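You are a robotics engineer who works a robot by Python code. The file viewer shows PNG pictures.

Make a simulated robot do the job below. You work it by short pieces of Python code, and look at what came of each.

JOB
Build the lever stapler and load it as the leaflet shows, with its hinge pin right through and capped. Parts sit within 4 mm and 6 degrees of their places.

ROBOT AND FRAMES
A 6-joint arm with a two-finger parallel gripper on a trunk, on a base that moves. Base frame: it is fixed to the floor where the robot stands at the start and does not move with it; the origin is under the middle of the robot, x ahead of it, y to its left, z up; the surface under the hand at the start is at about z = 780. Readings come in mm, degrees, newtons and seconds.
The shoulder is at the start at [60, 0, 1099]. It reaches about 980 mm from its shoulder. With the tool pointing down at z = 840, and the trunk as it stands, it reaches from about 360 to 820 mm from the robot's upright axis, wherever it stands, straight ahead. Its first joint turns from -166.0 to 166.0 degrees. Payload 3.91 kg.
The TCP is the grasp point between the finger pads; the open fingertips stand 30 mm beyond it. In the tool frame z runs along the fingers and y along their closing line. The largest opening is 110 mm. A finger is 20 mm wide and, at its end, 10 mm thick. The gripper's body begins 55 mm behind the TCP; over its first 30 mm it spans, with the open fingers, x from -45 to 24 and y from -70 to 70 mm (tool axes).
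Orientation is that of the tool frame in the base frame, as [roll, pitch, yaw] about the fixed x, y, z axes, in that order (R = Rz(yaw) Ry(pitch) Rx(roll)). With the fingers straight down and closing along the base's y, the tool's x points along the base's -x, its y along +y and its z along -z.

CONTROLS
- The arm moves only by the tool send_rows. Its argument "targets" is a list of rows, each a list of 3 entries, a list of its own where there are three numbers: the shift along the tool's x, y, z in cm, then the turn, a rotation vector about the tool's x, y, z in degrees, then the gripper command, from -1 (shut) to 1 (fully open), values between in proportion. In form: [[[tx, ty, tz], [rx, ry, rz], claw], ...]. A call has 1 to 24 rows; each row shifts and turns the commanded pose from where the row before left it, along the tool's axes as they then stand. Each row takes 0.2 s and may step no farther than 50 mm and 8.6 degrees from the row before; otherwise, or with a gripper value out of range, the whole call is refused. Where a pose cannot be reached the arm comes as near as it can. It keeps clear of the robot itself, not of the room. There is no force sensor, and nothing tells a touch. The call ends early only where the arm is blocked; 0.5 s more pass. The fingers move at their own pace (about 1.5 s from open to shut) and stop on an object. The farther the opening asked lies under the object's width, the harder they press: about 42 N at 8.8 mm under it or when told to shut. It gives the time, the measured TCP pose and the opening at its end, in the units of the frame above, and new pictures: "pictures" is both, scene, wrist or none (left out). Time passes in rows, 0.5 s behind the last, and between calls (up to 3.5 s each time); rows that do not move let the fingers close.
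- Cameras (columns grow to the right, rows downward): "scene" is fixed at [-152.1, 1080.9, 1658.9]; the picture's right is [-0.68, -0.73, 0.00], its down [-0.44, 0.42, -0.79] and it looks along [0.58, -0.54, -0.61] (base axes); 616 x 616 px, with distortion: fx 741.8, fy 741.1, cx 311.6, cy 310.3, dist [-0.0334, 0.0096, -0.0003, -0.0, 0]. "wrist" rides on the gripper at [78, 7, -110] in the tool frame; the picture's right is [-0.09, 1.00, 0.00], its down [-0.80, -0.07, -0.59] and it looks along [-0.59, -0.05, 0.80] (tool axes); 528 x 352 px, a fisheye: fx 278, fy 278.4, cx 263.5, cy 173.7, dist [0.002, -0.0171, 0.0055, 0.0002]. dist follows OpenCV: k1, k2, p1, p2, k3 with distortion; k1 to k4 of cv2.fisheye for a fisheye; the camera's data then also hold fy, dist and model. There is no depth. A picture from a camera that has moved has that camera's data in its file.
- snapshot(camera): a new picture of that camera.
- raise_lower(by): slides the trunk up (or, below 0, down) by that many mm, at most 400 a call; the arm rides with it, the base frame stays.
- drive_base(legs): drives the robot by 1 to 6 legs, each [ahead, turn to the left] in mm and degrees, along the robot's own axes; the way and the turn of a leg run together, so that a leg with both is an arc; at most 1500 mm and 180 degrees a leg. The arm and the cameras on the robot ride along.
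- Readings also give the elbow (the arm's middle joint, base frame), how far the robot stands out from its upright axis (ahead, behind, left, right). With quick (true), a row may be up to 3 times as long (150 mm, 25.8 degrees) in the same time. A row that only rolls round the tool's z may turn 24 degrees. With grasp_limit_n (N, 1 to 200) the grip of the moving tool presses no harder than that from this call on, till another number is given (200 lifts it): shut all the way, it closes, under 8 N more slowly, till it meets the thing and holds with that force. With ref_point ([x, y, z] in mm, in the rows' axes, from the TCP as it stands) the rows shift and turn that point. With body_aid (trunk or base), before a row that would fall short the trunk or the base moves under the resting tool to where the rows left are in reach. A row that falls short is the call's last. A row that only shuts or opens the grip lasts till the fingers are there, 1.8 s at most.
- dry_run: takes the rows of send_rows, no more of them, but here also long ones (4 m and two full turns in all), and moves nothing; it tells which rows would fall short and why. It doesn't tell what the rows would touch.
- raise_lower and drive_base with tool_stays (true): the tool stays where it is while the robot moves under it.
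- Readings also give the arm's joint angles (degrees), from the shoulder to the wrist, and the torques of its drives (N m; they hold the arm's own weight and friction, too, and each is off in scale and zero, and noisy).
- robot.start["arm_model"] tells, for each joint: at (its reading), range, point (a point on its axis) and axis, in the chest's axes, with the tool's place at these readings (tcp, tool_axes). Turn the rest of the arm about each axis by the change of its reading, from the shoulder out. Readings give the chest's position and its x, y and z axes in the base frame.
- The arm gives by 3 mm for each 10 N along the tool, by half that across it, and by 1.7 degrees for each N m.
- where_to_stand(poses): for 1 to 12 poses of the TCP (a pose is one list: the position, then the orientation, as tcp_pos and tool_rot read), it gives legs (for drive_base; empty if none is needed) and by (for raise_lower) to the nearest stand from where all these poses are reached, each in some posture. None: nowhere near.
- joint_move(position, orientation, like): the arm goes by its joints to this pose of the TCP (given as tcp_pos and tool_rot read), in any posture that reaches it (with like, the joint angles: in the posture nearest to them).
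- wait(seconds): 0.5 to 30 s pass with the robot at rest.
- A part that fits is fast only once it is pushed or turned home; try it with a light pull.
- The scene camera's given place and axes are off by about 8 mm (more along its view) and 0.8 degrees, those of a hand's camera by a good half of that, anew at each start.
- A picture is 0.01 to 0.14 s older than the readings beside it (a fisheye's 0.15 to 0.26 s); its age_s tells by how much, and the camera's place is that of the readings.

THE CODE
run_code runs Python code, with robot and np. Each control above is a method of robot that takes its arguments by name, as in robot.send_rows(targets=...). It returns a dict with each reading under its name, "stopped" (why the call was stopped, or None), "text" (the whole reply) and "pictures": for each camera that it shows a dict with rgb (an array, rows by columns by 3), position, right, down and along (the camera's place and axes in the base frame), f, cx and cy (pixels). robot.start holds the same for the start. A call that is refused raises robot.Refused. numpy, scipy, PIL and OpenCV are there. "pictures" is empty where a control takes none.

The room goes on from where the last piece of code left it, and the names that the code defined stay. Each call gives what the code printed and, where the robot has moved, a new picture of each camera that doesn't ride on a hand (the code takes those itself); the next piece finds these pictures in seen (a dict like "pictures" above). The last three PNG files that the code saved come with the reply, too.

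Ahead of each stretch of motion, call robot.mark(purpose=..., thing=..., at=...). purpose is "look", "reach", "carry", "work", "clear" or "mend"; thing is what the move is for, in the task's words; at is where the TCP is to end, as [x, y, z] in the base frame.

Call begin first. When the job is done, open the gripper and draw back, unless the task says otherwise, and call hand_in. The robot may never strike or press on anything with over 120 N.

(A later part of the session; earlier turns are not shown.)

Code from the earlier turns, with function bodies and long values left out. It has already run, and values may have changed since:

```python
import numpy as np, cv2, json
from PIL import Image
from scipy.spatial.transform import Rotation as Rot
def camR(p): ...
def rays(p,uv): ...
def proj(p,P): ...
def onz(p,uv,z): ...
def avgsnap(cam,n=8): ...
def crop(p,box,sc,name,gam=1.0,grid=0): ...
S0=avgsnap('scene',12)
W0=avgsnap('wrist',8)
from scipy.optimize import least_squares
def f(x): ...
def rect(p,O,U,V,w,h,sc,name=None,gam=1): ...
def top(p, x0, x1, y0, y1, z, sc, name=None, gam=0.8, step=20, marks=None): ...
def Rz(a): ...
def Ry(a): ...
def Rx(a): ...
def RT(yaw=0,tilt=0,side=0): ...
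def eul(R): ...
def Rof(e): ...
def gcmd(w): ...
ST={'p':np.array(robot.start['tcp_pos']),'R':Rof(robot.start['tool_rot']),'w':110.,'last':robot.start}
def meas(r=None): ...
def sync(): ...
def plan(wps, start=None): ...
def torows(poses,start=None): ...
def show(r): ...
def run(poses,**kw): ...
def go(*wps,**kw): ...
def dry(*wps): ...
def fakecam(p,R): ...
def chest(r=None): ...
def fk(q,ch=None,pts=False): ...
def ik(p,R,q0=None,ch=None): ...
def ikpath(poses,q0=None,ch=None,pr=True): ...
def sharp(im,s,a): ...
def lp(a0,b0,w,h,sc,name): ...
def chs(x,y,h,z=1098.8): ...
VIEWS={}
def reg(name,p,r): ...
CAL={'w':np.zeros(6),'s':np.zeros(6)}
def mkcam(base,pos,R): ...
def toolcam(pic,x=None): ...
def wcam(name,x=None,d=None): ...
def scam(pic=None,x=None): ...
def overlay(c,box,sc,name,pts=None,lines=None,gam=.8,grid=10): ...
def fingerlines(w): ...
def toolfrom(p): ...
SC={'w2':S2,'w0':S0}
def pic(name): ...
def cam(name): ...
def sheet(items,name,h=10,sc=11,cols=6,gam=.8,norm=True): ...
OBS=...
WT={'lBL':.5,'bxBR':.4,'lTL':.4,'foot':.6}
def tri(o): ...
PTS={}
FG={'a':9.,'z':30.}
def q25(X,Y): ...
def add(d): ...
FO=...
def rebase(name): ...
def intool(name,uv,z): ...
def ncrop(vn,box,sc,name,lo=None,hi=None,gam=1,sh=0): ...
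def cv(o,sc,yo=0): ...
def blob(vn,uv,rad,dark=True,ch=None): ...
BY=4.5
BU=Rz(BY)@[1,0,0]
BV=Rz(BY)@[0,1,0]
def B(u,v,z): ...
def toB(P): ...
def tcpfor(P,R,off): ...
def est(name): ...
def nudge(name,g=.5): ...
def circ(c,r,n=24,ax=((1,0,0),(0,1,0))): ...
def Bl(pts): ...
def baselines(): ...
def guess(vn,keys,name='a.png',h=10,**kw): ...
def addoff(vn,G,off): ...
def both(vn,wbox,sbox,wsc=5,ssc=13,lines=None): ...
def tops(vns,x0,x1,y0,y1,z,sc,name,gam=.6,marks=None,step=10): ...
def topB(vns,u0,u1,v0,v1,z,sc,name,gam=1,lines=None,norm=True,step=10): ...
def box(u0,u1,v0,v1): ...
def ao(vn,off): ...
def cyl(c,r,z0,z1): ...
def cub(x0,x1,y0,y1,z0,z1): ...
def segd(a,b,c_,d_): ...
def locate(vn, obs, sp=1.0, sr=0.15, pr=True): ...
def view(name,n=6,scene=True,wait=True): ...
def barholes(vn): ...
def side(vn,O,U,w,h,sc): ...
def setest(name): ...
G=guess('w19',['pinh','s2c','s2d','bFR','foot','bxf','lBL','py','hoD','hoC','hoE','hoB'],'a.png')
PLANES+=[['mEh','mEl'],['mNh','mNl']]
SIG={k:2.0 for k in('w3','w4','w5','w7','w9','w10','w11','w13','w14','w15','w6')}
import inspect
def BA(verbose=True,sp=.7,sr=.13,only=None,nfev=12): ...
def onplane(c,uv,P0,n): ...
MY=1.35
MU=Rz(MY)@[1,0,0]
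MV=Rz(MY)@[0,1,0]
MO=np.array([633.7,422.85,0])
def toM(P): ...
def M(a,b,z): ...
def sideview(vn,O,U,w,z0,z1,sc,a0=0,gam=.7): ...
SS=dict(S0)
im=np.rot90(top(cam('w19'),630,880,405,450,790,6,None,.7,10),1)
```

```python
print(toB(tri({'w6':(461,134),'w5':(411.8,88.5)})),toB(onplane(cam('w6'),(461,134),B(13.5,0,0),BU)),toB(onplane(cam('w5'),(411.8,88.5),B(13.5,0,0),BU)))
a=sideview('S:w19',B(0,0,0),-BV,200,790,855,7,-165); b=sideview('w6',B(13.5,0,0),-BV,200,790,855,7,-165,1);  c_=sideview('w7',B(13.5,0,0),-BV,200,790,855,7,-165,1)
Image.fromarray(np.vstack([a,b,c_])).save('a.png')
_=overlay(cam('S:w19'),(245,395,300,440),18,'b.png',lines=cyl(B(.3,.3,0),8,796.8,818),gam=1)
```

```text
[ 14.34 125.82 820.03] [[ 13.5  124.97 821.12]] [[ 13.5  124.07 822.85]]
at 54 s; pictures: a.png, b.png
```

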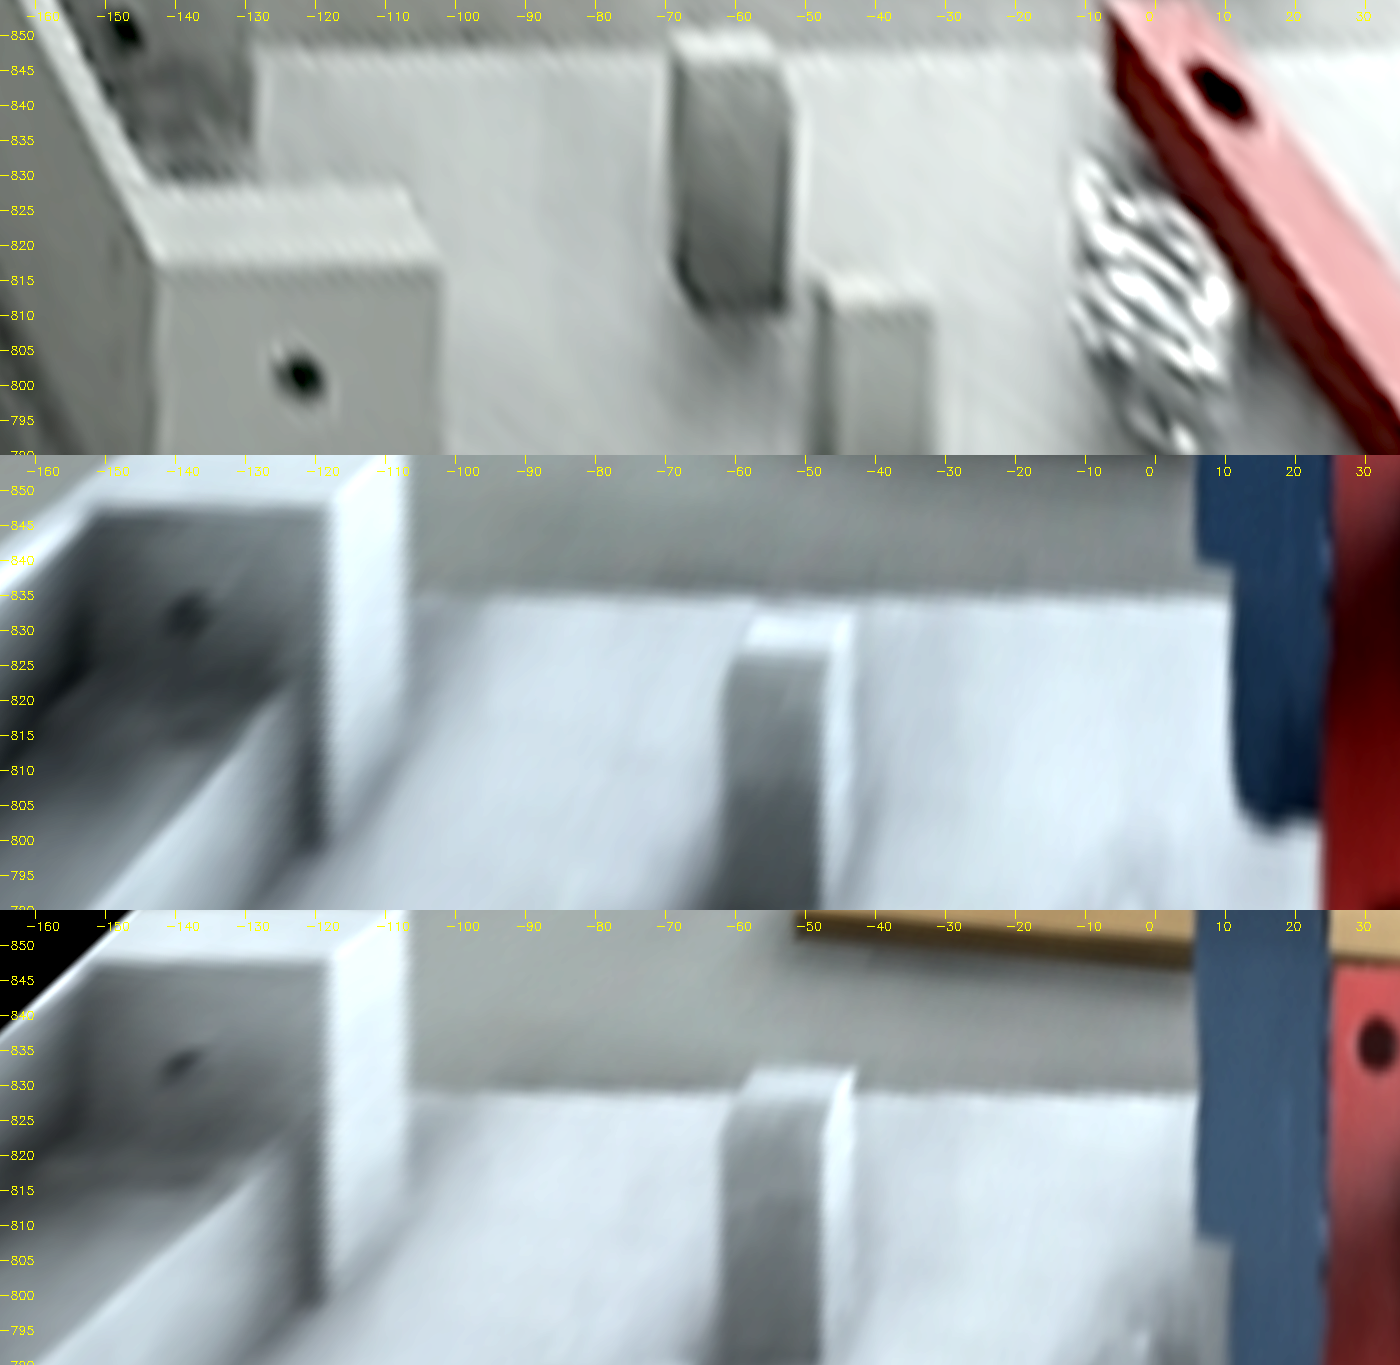

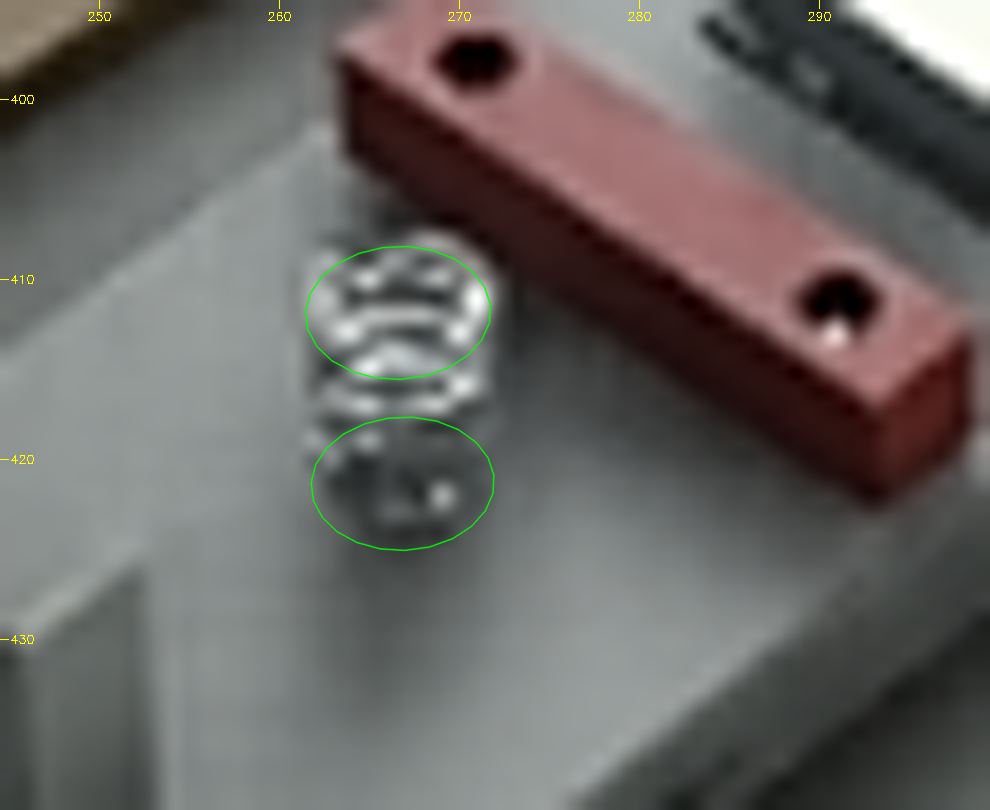

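```python
nudge('w19',.6)
g=M(98,0,812.6)
r=go((g+[0,0,28],RT(MY),36,30),(g,None,36,10),(None,None,0),grasp_limit_n=40)
p=view('g4'); crop(p,(0,0,528,352),2.5,'w.png',.8,20)
ncrop('S:g4',(180,265,285,360),11,'a.png',gam=.7,sh=.3);
```

```text
t 56.4 tcp [733.2, 425.9, 813.4] rot [179.7, 0.1, -178.5] w 16.3 stop None | err [1.53 0.74 0.8 ] [ 0.3  -0.09  0.15]
  q [11.5, 41.1, 0.0, 98.6, 0.5, 40.2, -3.9] tq [0.98, -22.3, -2.32, -7.08, -0.14, 0.29, 0.12]
g4 tcp [733.02 423.95 813.39] rot [ 179.6     0.   -178.77] err [ 1.34 -1.21  0.79] [ 0.4   0.01 -0.12]
at 57 s; pictures: scene, w.png, a.png
```

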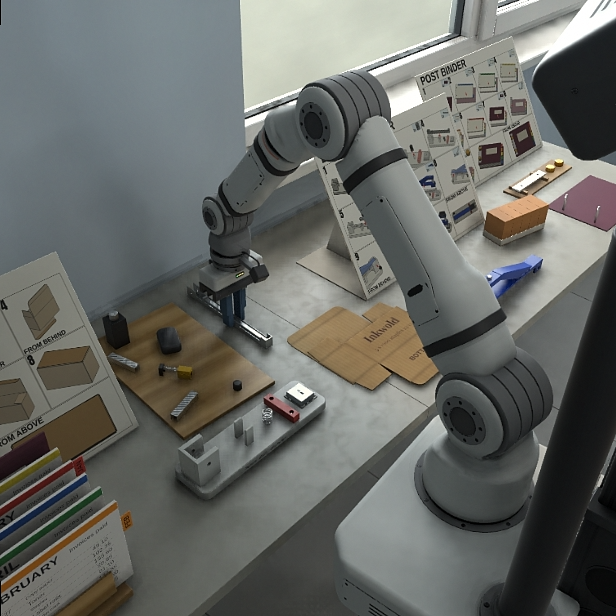

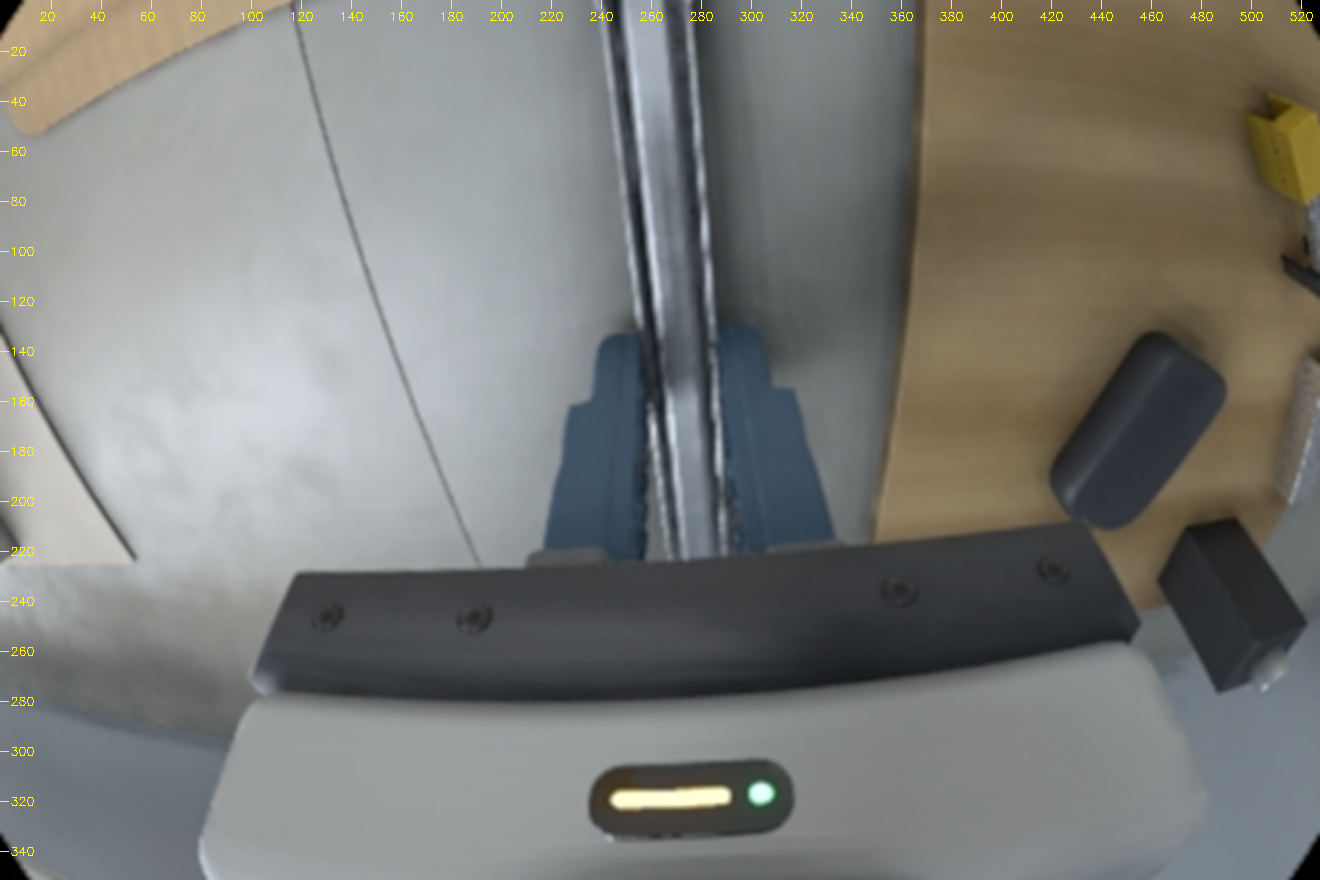

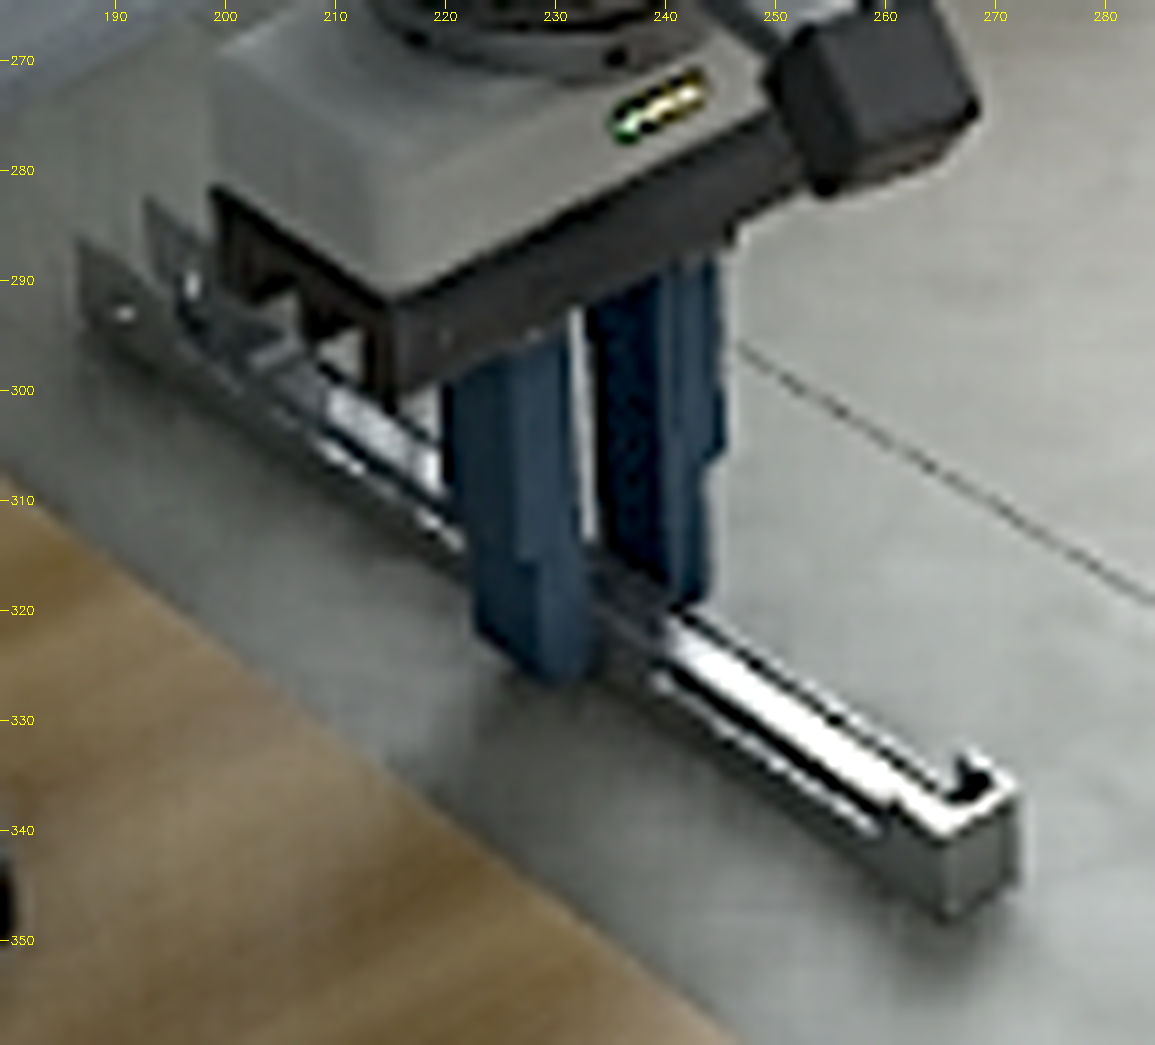

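```python
robot.mark(purpose='carry',thing='magazine',at=B(0,20.8,854.5).tolist())
r=go((ST['p']+[0,0,25],None,0,13),(ST['p']+[-10,3,75],None,0,26),(B(15,10,897),RT(BY+86),0,30),(B(0,18,886),RT(BY+90),0,10))
p=view('w20'); crop(p,(0,0,528,352),2.5,'w.png',.9,20)
locate('w20',[]) if False else None
def maglines(v0,z0,u0=0):
    # v0: v of the pin hole, z0: underside
    L=[]
    for s in(-1,1):
        L.append(Bl([(u0+s*8.8,v0+dv,z0+dz) for dv,dz in[(14,0),(14,18.5),(-14,18.5),(-14,9),(-201.5,9),(-201.5,18.5),(-216.3,18.5),(-216.3,0),(14,0)]]))
    L.append(circ(B(u0-8.8,v0,z0+10),3,ax=(BV,(0,0,1)))); return L
tp,tR=est('w20'); tb=toB(tp); print(tb)
_=overlay(cam('S:w20'),(168,350,318,480),9,'a.png',lines=maglines(tb[1]+116.9,tb[2]-33,tb[0]),gam=.8)
```

```text
t 61.0 tcp [483.8, 573.6, 886.2] rot [-179.8, -0.1, -85.3] w 16.3 stop None | err [1.51 0.46 0.2 ] [-0.08 -0.21  0.2 ]
  q [-13.2, 10.4, 0.0, 138.0, -0.1, 31.4, -71.8] tq [0.51, -11.04, -2.42, -6.3, -0.24, 0.34, 0.07]
w20 tcp [484.26 573.15 885.82] rot [-179.81   -0.1   -85.51] err [ 1.97  0.01 -0.18] [-0.08 -0.19 -0.01]
[  1.85  18.09 886.01]
at 61 s; pictures: scene, w.png, a.png
```

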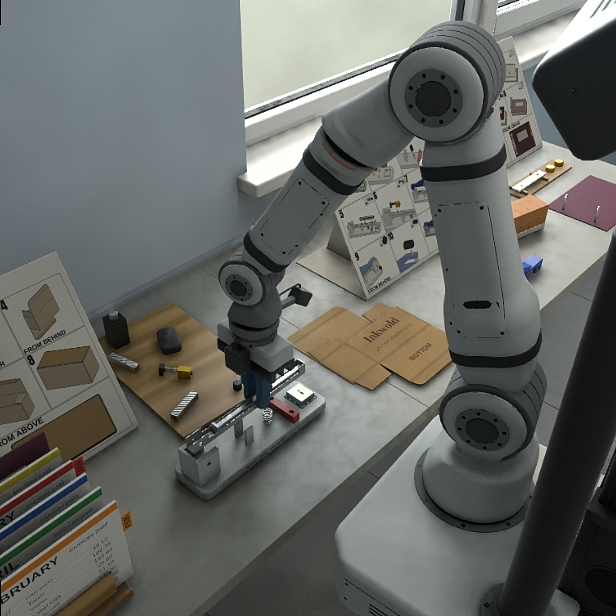

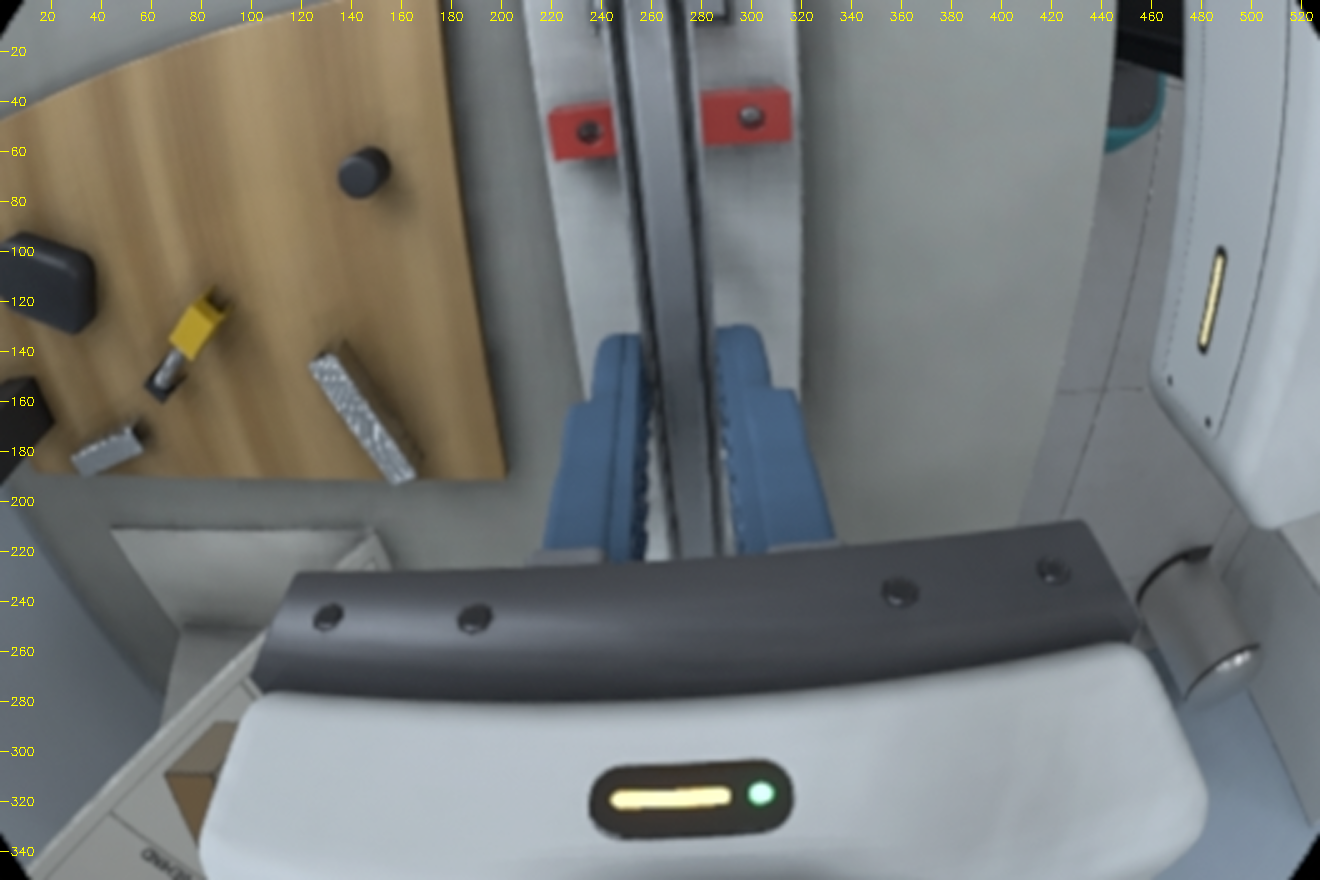

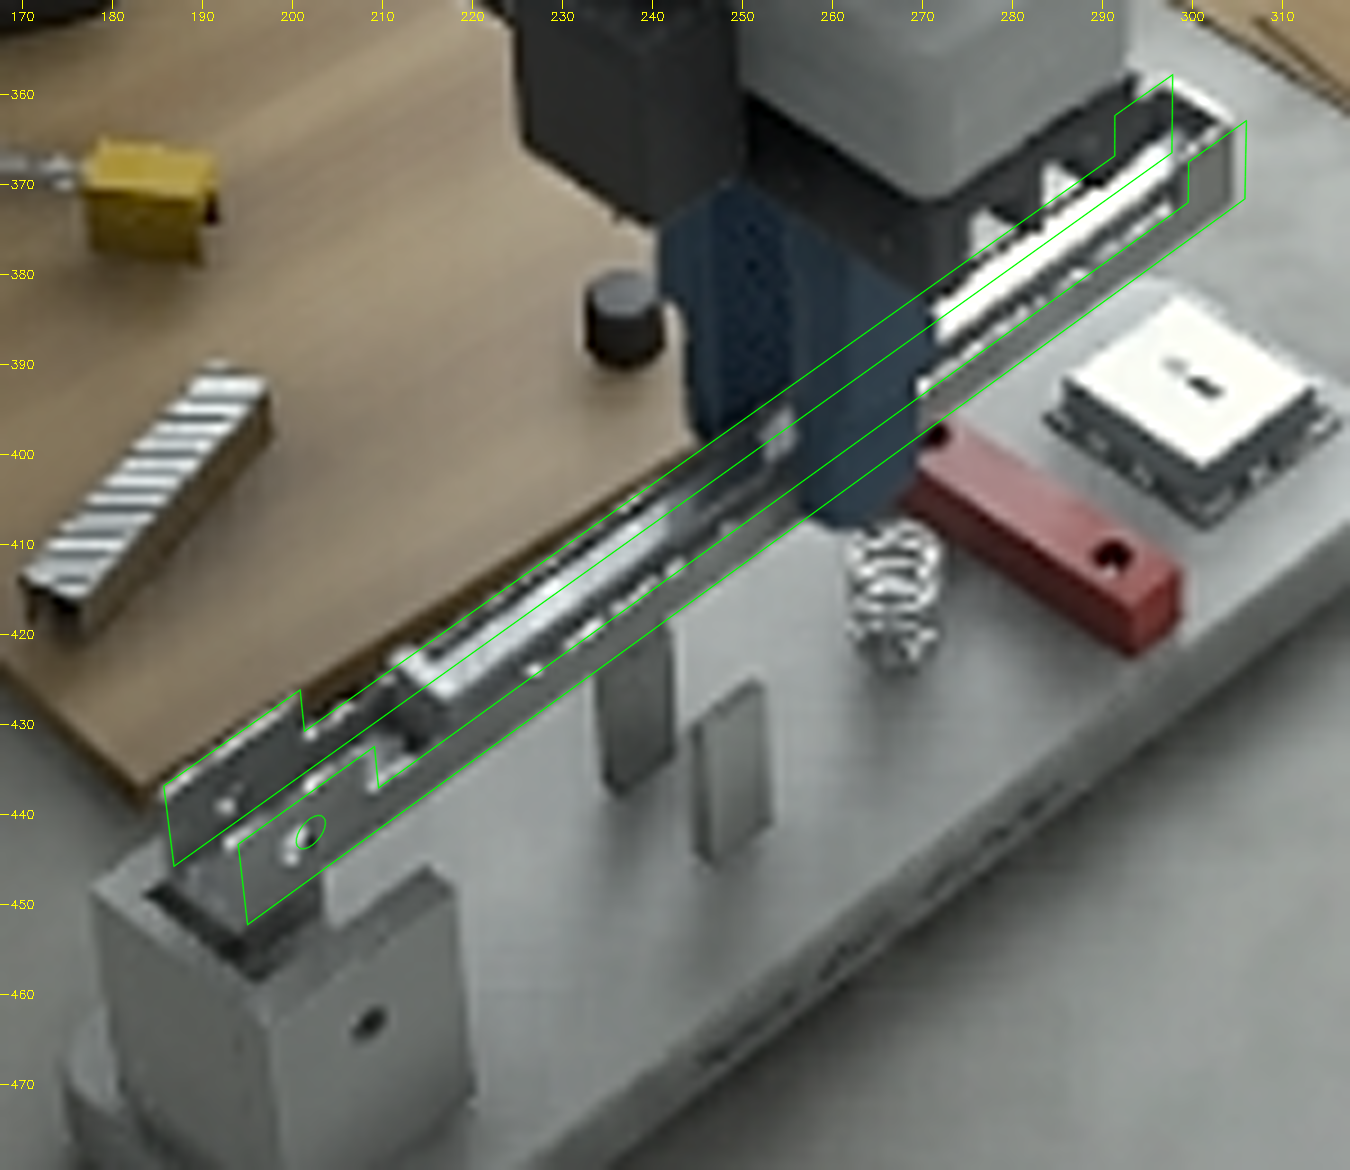

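```python
G=guess('w20',['st1','st2','cap','bNL','s1a','s1b','bxf','py'],'b.png')
def centerline(vn,xs,z,half=8.1,w=12):
    # centre of a symmetric strip in the tool frame, by mirror correlation
    tc=toolcam(pic(vn)); out=[]
    for x in xs:
        im=rect(tc,(x+5,-w-3,z),(0,1,0),(-1,0,0),2*w+6,10,10).astype(float).mean((0,2)); y=(np.arange(len(im))+.5)/10-w-3
        out.append((y,im))
    return out
tc=toolcam(pic('w20')); ims=[]
for vn in('g4','w20'):
    im=rect(toolcam(pic(vn)),(90,-16,24),(-1,0,0),(0,1,0),150,32,9).astype(float); im=(np.clip((im-20)/170,0,1)*255).astype(np.uint8).copy()
    for y in(-8.8,0,8.8): cv2.line(im,(0,int((y+16)*9)),(1350,int((y+16)*9)),(0,255,0),1)
    ims.append(im)
Image.fromarray(np.vstack(ims)).save('w.png')
a=ncrop('S:w20',(178,420,222,464),16,'a.png',gam=.8,sh=.3); b=ncrop('S:w20',(274,348,318,392),16,'a.png',gam=.8,sh=.3); Image.fromarray(np.hstack([a,b])).save('a.png')
```

```text
at 61 s; pictures: b.png, w.png, a.png
```

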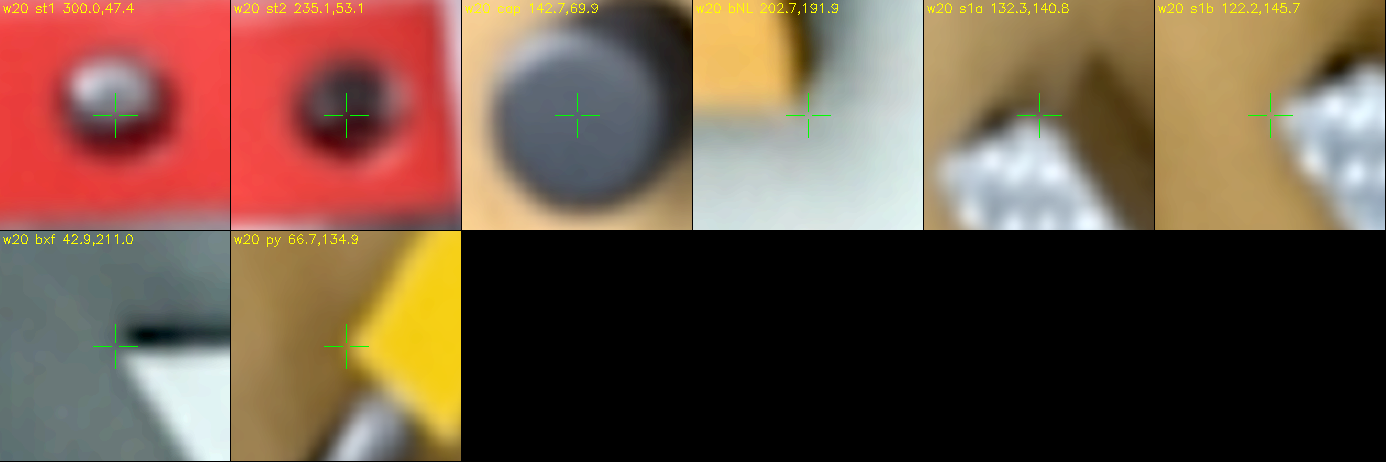

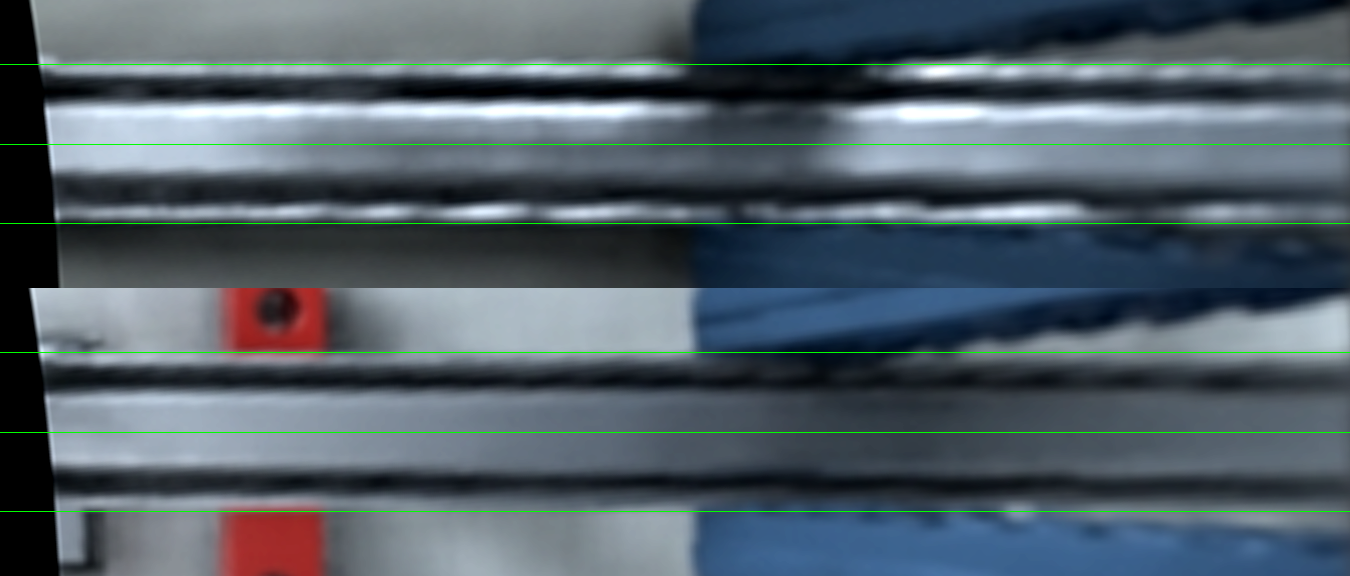

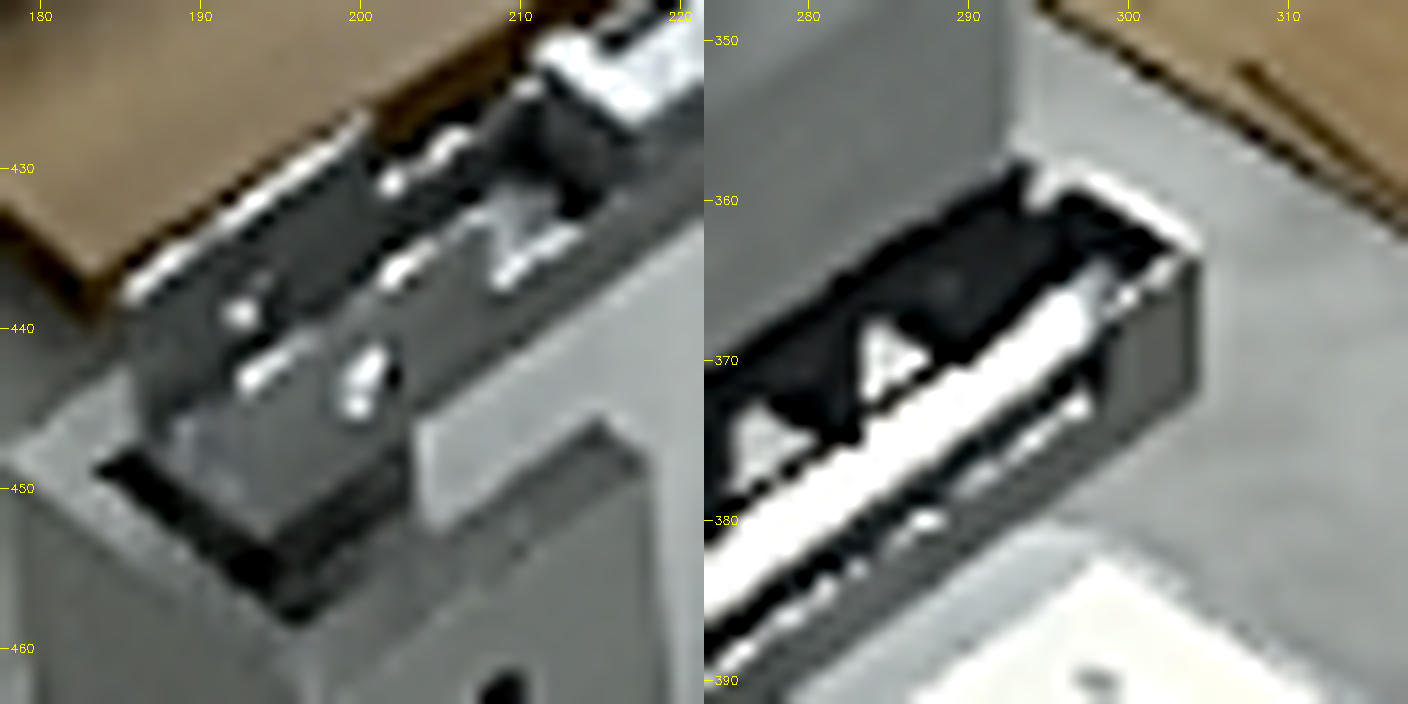

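```python
addoff('w20',G,{'st1':(.1,-.7),'st2':(.2,-.5),'cap':(.1,-.1),'bNL':(-.8,0),'s1a':(.3,-.3),'s1b':(.2,-.3),'bxf':(.6,.2),'py':(.2,0)})
locate('w20',[(k,OBS[k]['w20']) for k in G],sp=.7)
tp,tR=est('w20')
print('line',toB(tp+np.array([[99,-.3,24],[0,-.25,24],[-31,-.2,24],[-131,-.1,24]])@tR.T))
u0=toB(tp)[0]+.25
print(toB(onplane(scam(),[(192.7,443.5),(194,452.7),(200.8,442.8),(304.6,363.3),(304.5,372.3)],B(u0-8.7,0,0),BU)))
print(toB(onplane(scam(),[(208.7,463.2),(197.4,463.7),(218,448.3)],B(-21.5,0,0),BU)))
```

```text
w20 d [ 0.03  0.31  0.11 -0.04 -0.02 -0.07] res [-0.1  0.3 -0.2  0.1 -0.  -0.2  1.  -0.2 -0.2  0.1 -0.1  0.1 -0.4 -0.1 -0.1 -0.2] tcp B [  1.91  18.4  886.12] ST B [  0.  18. 886.]
line [[  2.35 -80.66 862.37]
 [  2.25  18.34 862.12]
 [  2.18  49.34 862.05]
 [  2.04 149.34 861.8 ]]
[[ -6.54 150.85 872.32]
 [ -6.54 150.5  852.99]
 [ -6.54 136.97 862.56]
 [ -6.54 -78.51 872.24]
 [ -6.54 -78.65 853.02]]
[[-21.5  138.22 832.23]
 [-21.5  157.75 847.8 ]
 [-21.5  119.21 848.08]]
at 61 s; pictures: none, as the robot has not moved
```

```python
r=go((ST['p']-1.9*BU+.5*BV+[0,0,-3],None,0,5),(ST['p']-1.9*BU+.5*BV+[0,0,-19.5],None,0,6))
p=view('w21')
def edgeholes(vn):
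    c=cam(vn); return {k:tuple(proj(c,PTS[k])[0]) for k in('st1','st2')}
G=guess('w21',['st1','st2','cap','bNL','s1a','s1b','bxf','py'],'b.png')
tb=toB(est('w21')[0]); print(tb)
_=overlay(cam('S:w21'),(168,360,318,480),9,'a.png',lines=maglines(tb[1]+118.6,tb[2]-33.1,tb[0]+.25),gam=.8)
```

```text
t 62.6 tcp [481.6, 574.5, 866.4] rot [-179.8, -0.1, -85.3] w 16.3 stop None | err [ 1.25  1.01 -0.1 ] [-0.08 -0.21  0.2 ]
  q [-13.5, 13.0, 0.0, 139.2, -0.2, 27.6, -71.6] tq [0.4, -11.63, -2.33, -5.86, -0.12, 0.15, 0.11]
w21 tcp [481.89 573.04 866.96] rot [-179.83    0.    -85.49] err [ 1.53 -0.45  0.46] [ 0.01 -0.17  0.01]
[ -0.34  18.66 866.78]
at 63 s; pictures: scene, b.png, a.png
```

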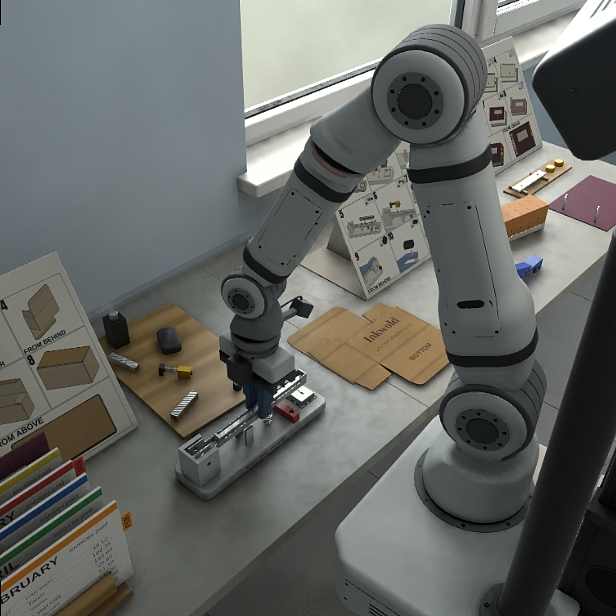

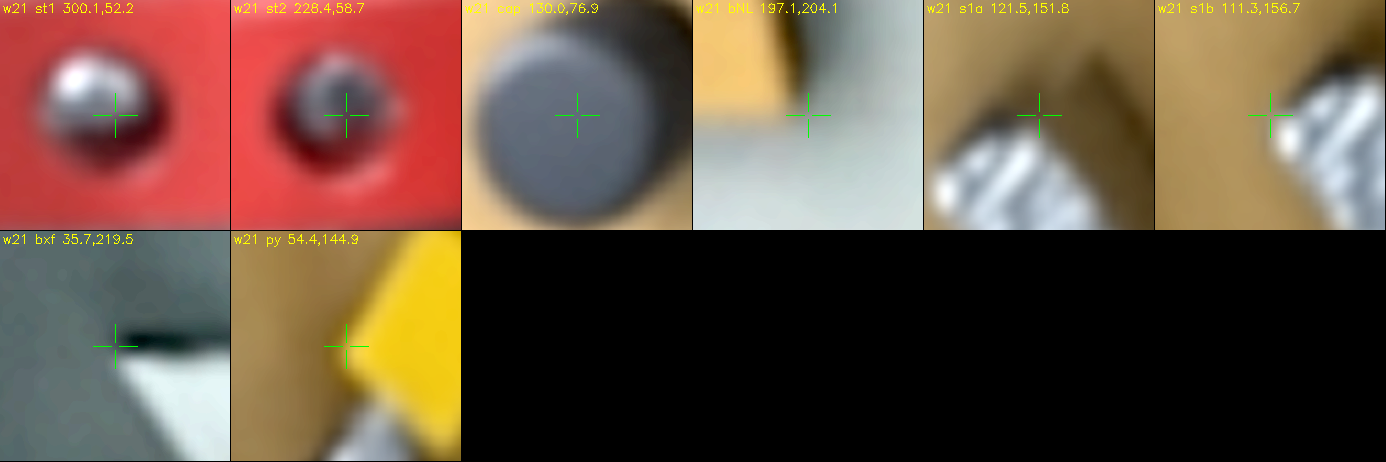

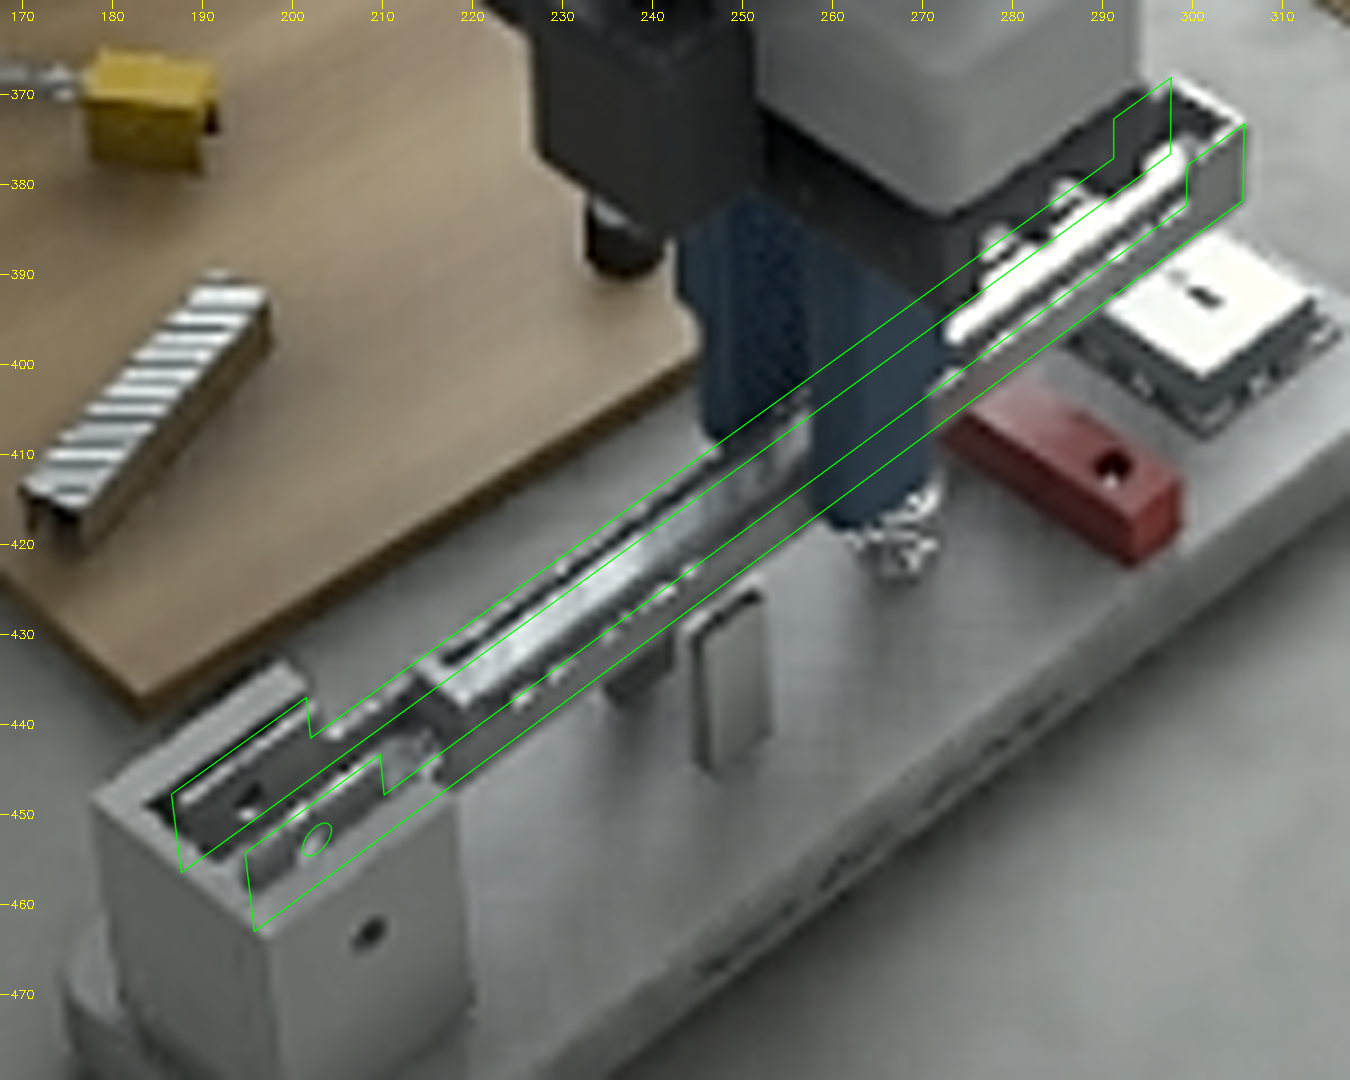

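```python
p1=ST['p']+.7*BU+1.0*BV
r=go((p1+[0,0,-1.5],None,0,5),(p1+[0,0,-12.5],None,0,3))
p=view('w22')
G=guess('w22',['st1','st2','cap','bNL','s1a','s1b','bxf','py'],'b.png')
tb=toB(est('w22')[0]); print(tb)
_=overlay(cam('S:w22'),(168,365,318,480),9,'a.png',lines=maglines(tb[1]+118.6,tb[2]-33.1,tb[0]+.25),gam=.8)
```

```text
t 64.2 tcp [482.0, 574.4, 854.5] rot [-179.8, 0.0, -85.4] w 16.3 stop None | err [ 1.03 -0.15  0.5 ] [ 0.02 -0.2   0.1 ]
  q [-13.5, 14.8, 0.0, 139.4, 0.0, 25.6, -71.7] tq [0.74, -10.72, -2.46, -4.64, -0.2, 0.1, 0.17]
w22 tcp [482.03 573.62 855.11] rot [-179.82    0.04  -85.58] err [ 1.05 -0.93  1.11] [ 0.05 -0.18 -0.08]
[ -0.2   18.93 854.81]
at 65 s; pictures: scene, b.png, a.png
```

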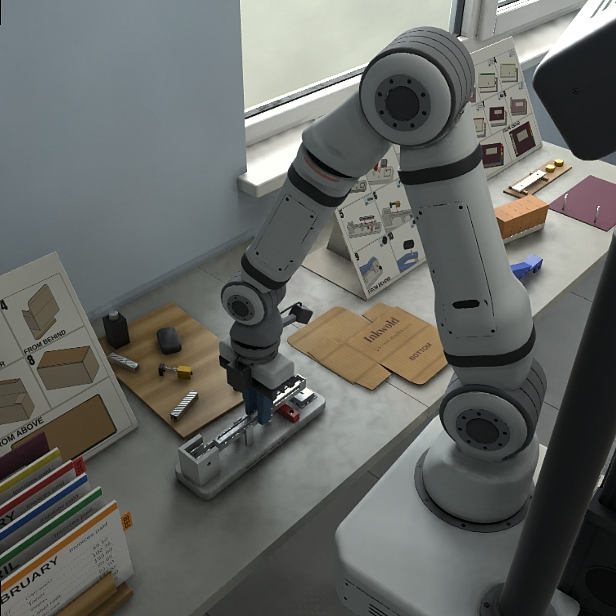

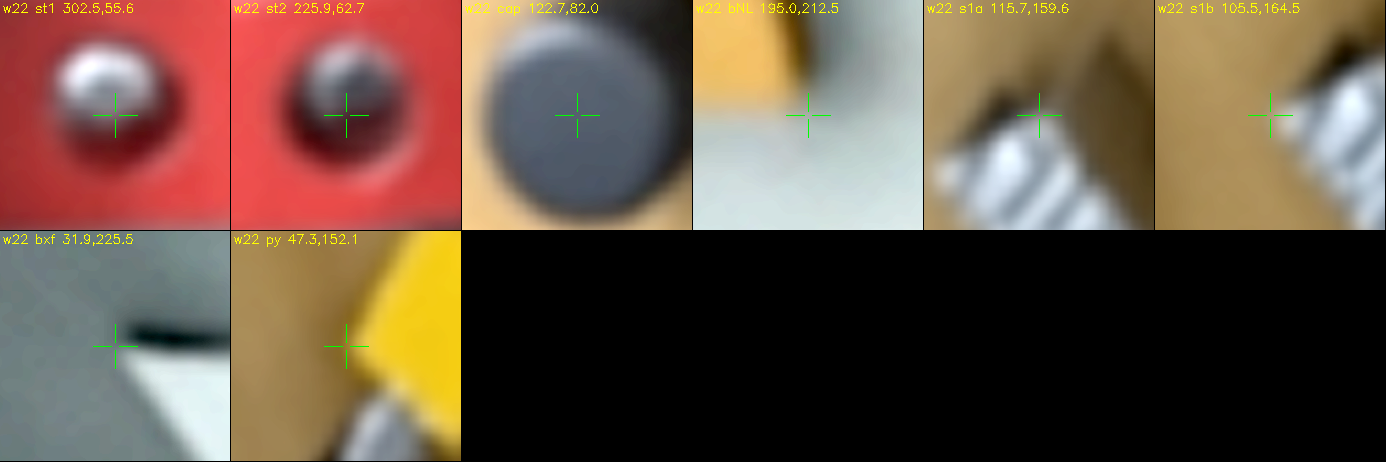

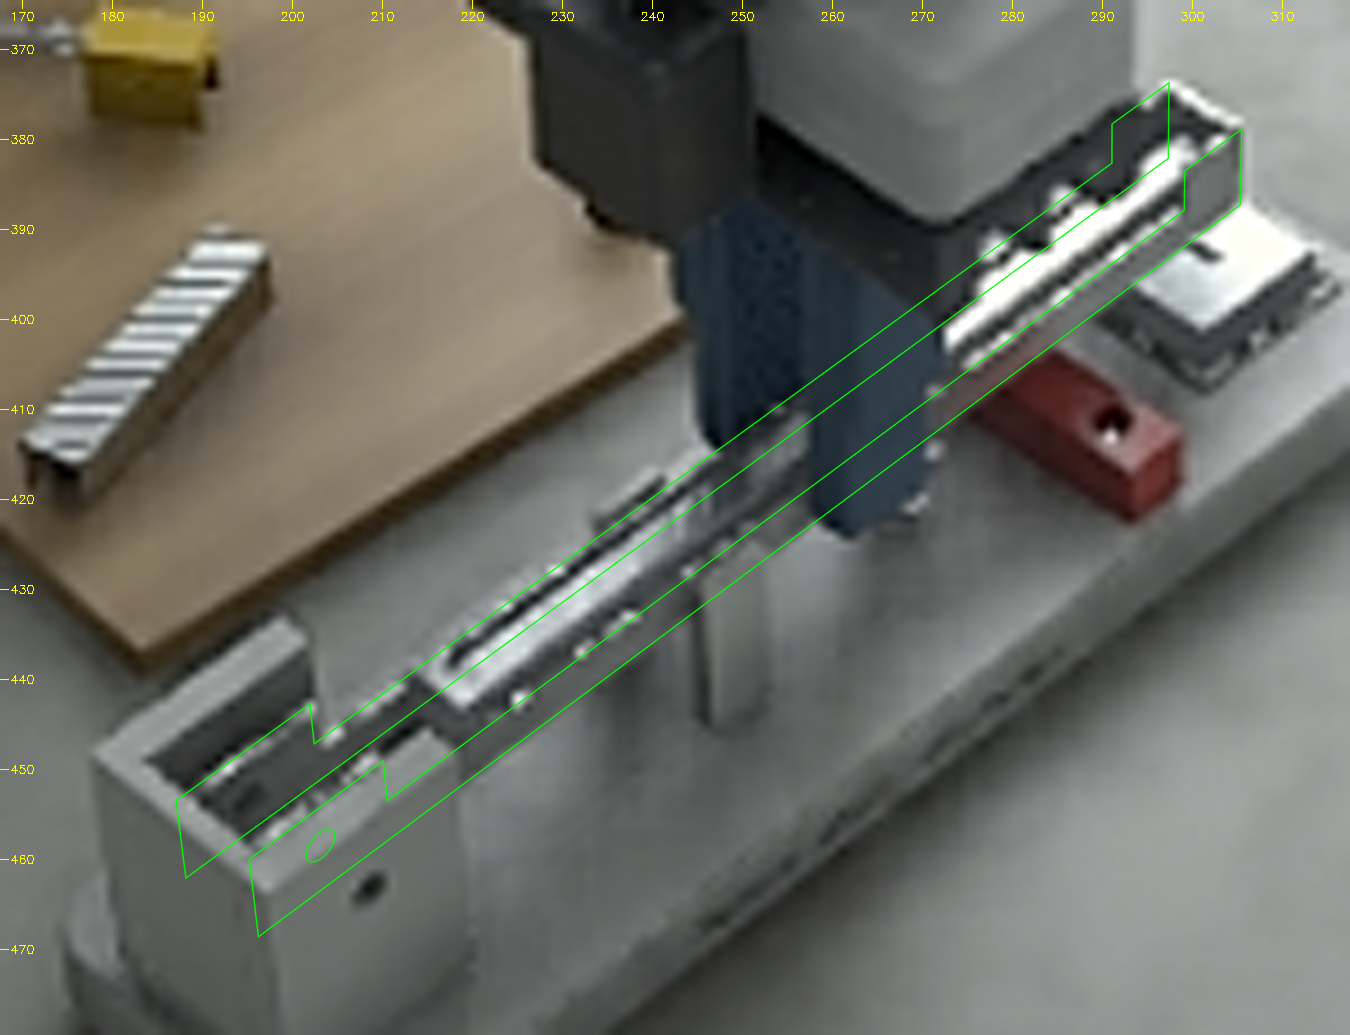

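```python
addoff('w22',G,{'st1':(.2,-.7),'st2':(0,-.7),'cap':(.3,0),'bNL':(-.7,0),'s1a':(.3,-.6),'s1b':(.2,-.1),'bxf':(.5,.3),'py':(.2,-.1)})
locate('w22',[(k,OBS[k]['w22']) for k in G],sp=.7)
def tv(vns,c,yaw,L,Wd,z,sc,name,gam=.8,lines=None):
    U=Rz(yaw)@[1,0,0]; V=Rz(yaw)@[0,1,0]; T=[]
    for vn in vns:
        im=rect(cam(vn),np.array([c[0],c[1],z])-U*L/2+V*Wd/2,U,-V,L,Wd,sc).astype(float)
        lo,hi=np.percentile(im,.5),np.percentile(im,99.7); im=(np.clip((im-lo)/(hi-lo),0,1)**gam*255).astype(np.uint8).copy()
        for a in range(-int(L/2)//5*5+5,int(L/2),5):
            X=int((a+L/2)*sc); cv2.line(im,(X,0),(X,6),(255,255,0),1)
            if a%10==0: cv2.putText(im,str(a),(X-10,18),0,.4,(255,255,0),1)
        for b in range(-int(Wd/2)//5*5+5,int(Wd/2),5):
            Y=int((Wd/2-b)*sc); cv2.line(im,(0,Y),(6,Y),(255,255,0),1); cv2.putText(im,str(b),(8,Y+4),0,.4,(255,255,0),1)
        for Ln in lines or []:
            Ln=np.array(Ln,float); cv2.polylines(im,[(np.c_[(Ln[:,0]+L/2)*sc-.5,(Wd/2-Ln[:,1])*sc-.5]*16).round().astype(np.int32)],False,(0,255,0),1,cv2.LINE_AA,4)
        cv2.putText(im,vn,(40,36),0,.6,(255,80,80),2); T.append(im)
    if 2*T[0].shape[1]<=1700 and len(T)>2:
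        if len(T)%2: T.append(T[0]*0)
        out=np.vstack([np.hstack(T[i:i+2]) for i in range(0,len(T),2)])
    else: out=np.vstack(T)
    Image.fromarray(out).save(name)
tv(['w22','w20','w14','w9','w2','S'],(603,629),110,80,30,799.5,9,'a.png',lines=[box(-30,30,-6.5,6.5)])
tv(['w14','w19','w3','w2','w4','S'],(759,645),17,80,30,799.5,9,'b.png',lines=[box(-30,30,-6.5,6.5)])
tv(['w14','w9','w4','g1','w20','S'],(681,595),33,80,34,803,9,'w.png')
```

```text
w22 d [ 0.07  0.33  0.17 -0.07 -0.01 -0.07] res [-0.2  0.2  0.   0.2 -0.2 -0.3  0.8 -0.2 -0.2  0.4 -0.1 -0.1 -0.3 -0.2 -0.1 -0.1] tcp B [ -0.11  19.25 854.97] ST B [ -1.2  19.5 854. ]
at 65 s; pictures: a.png, b.png, w.png
```

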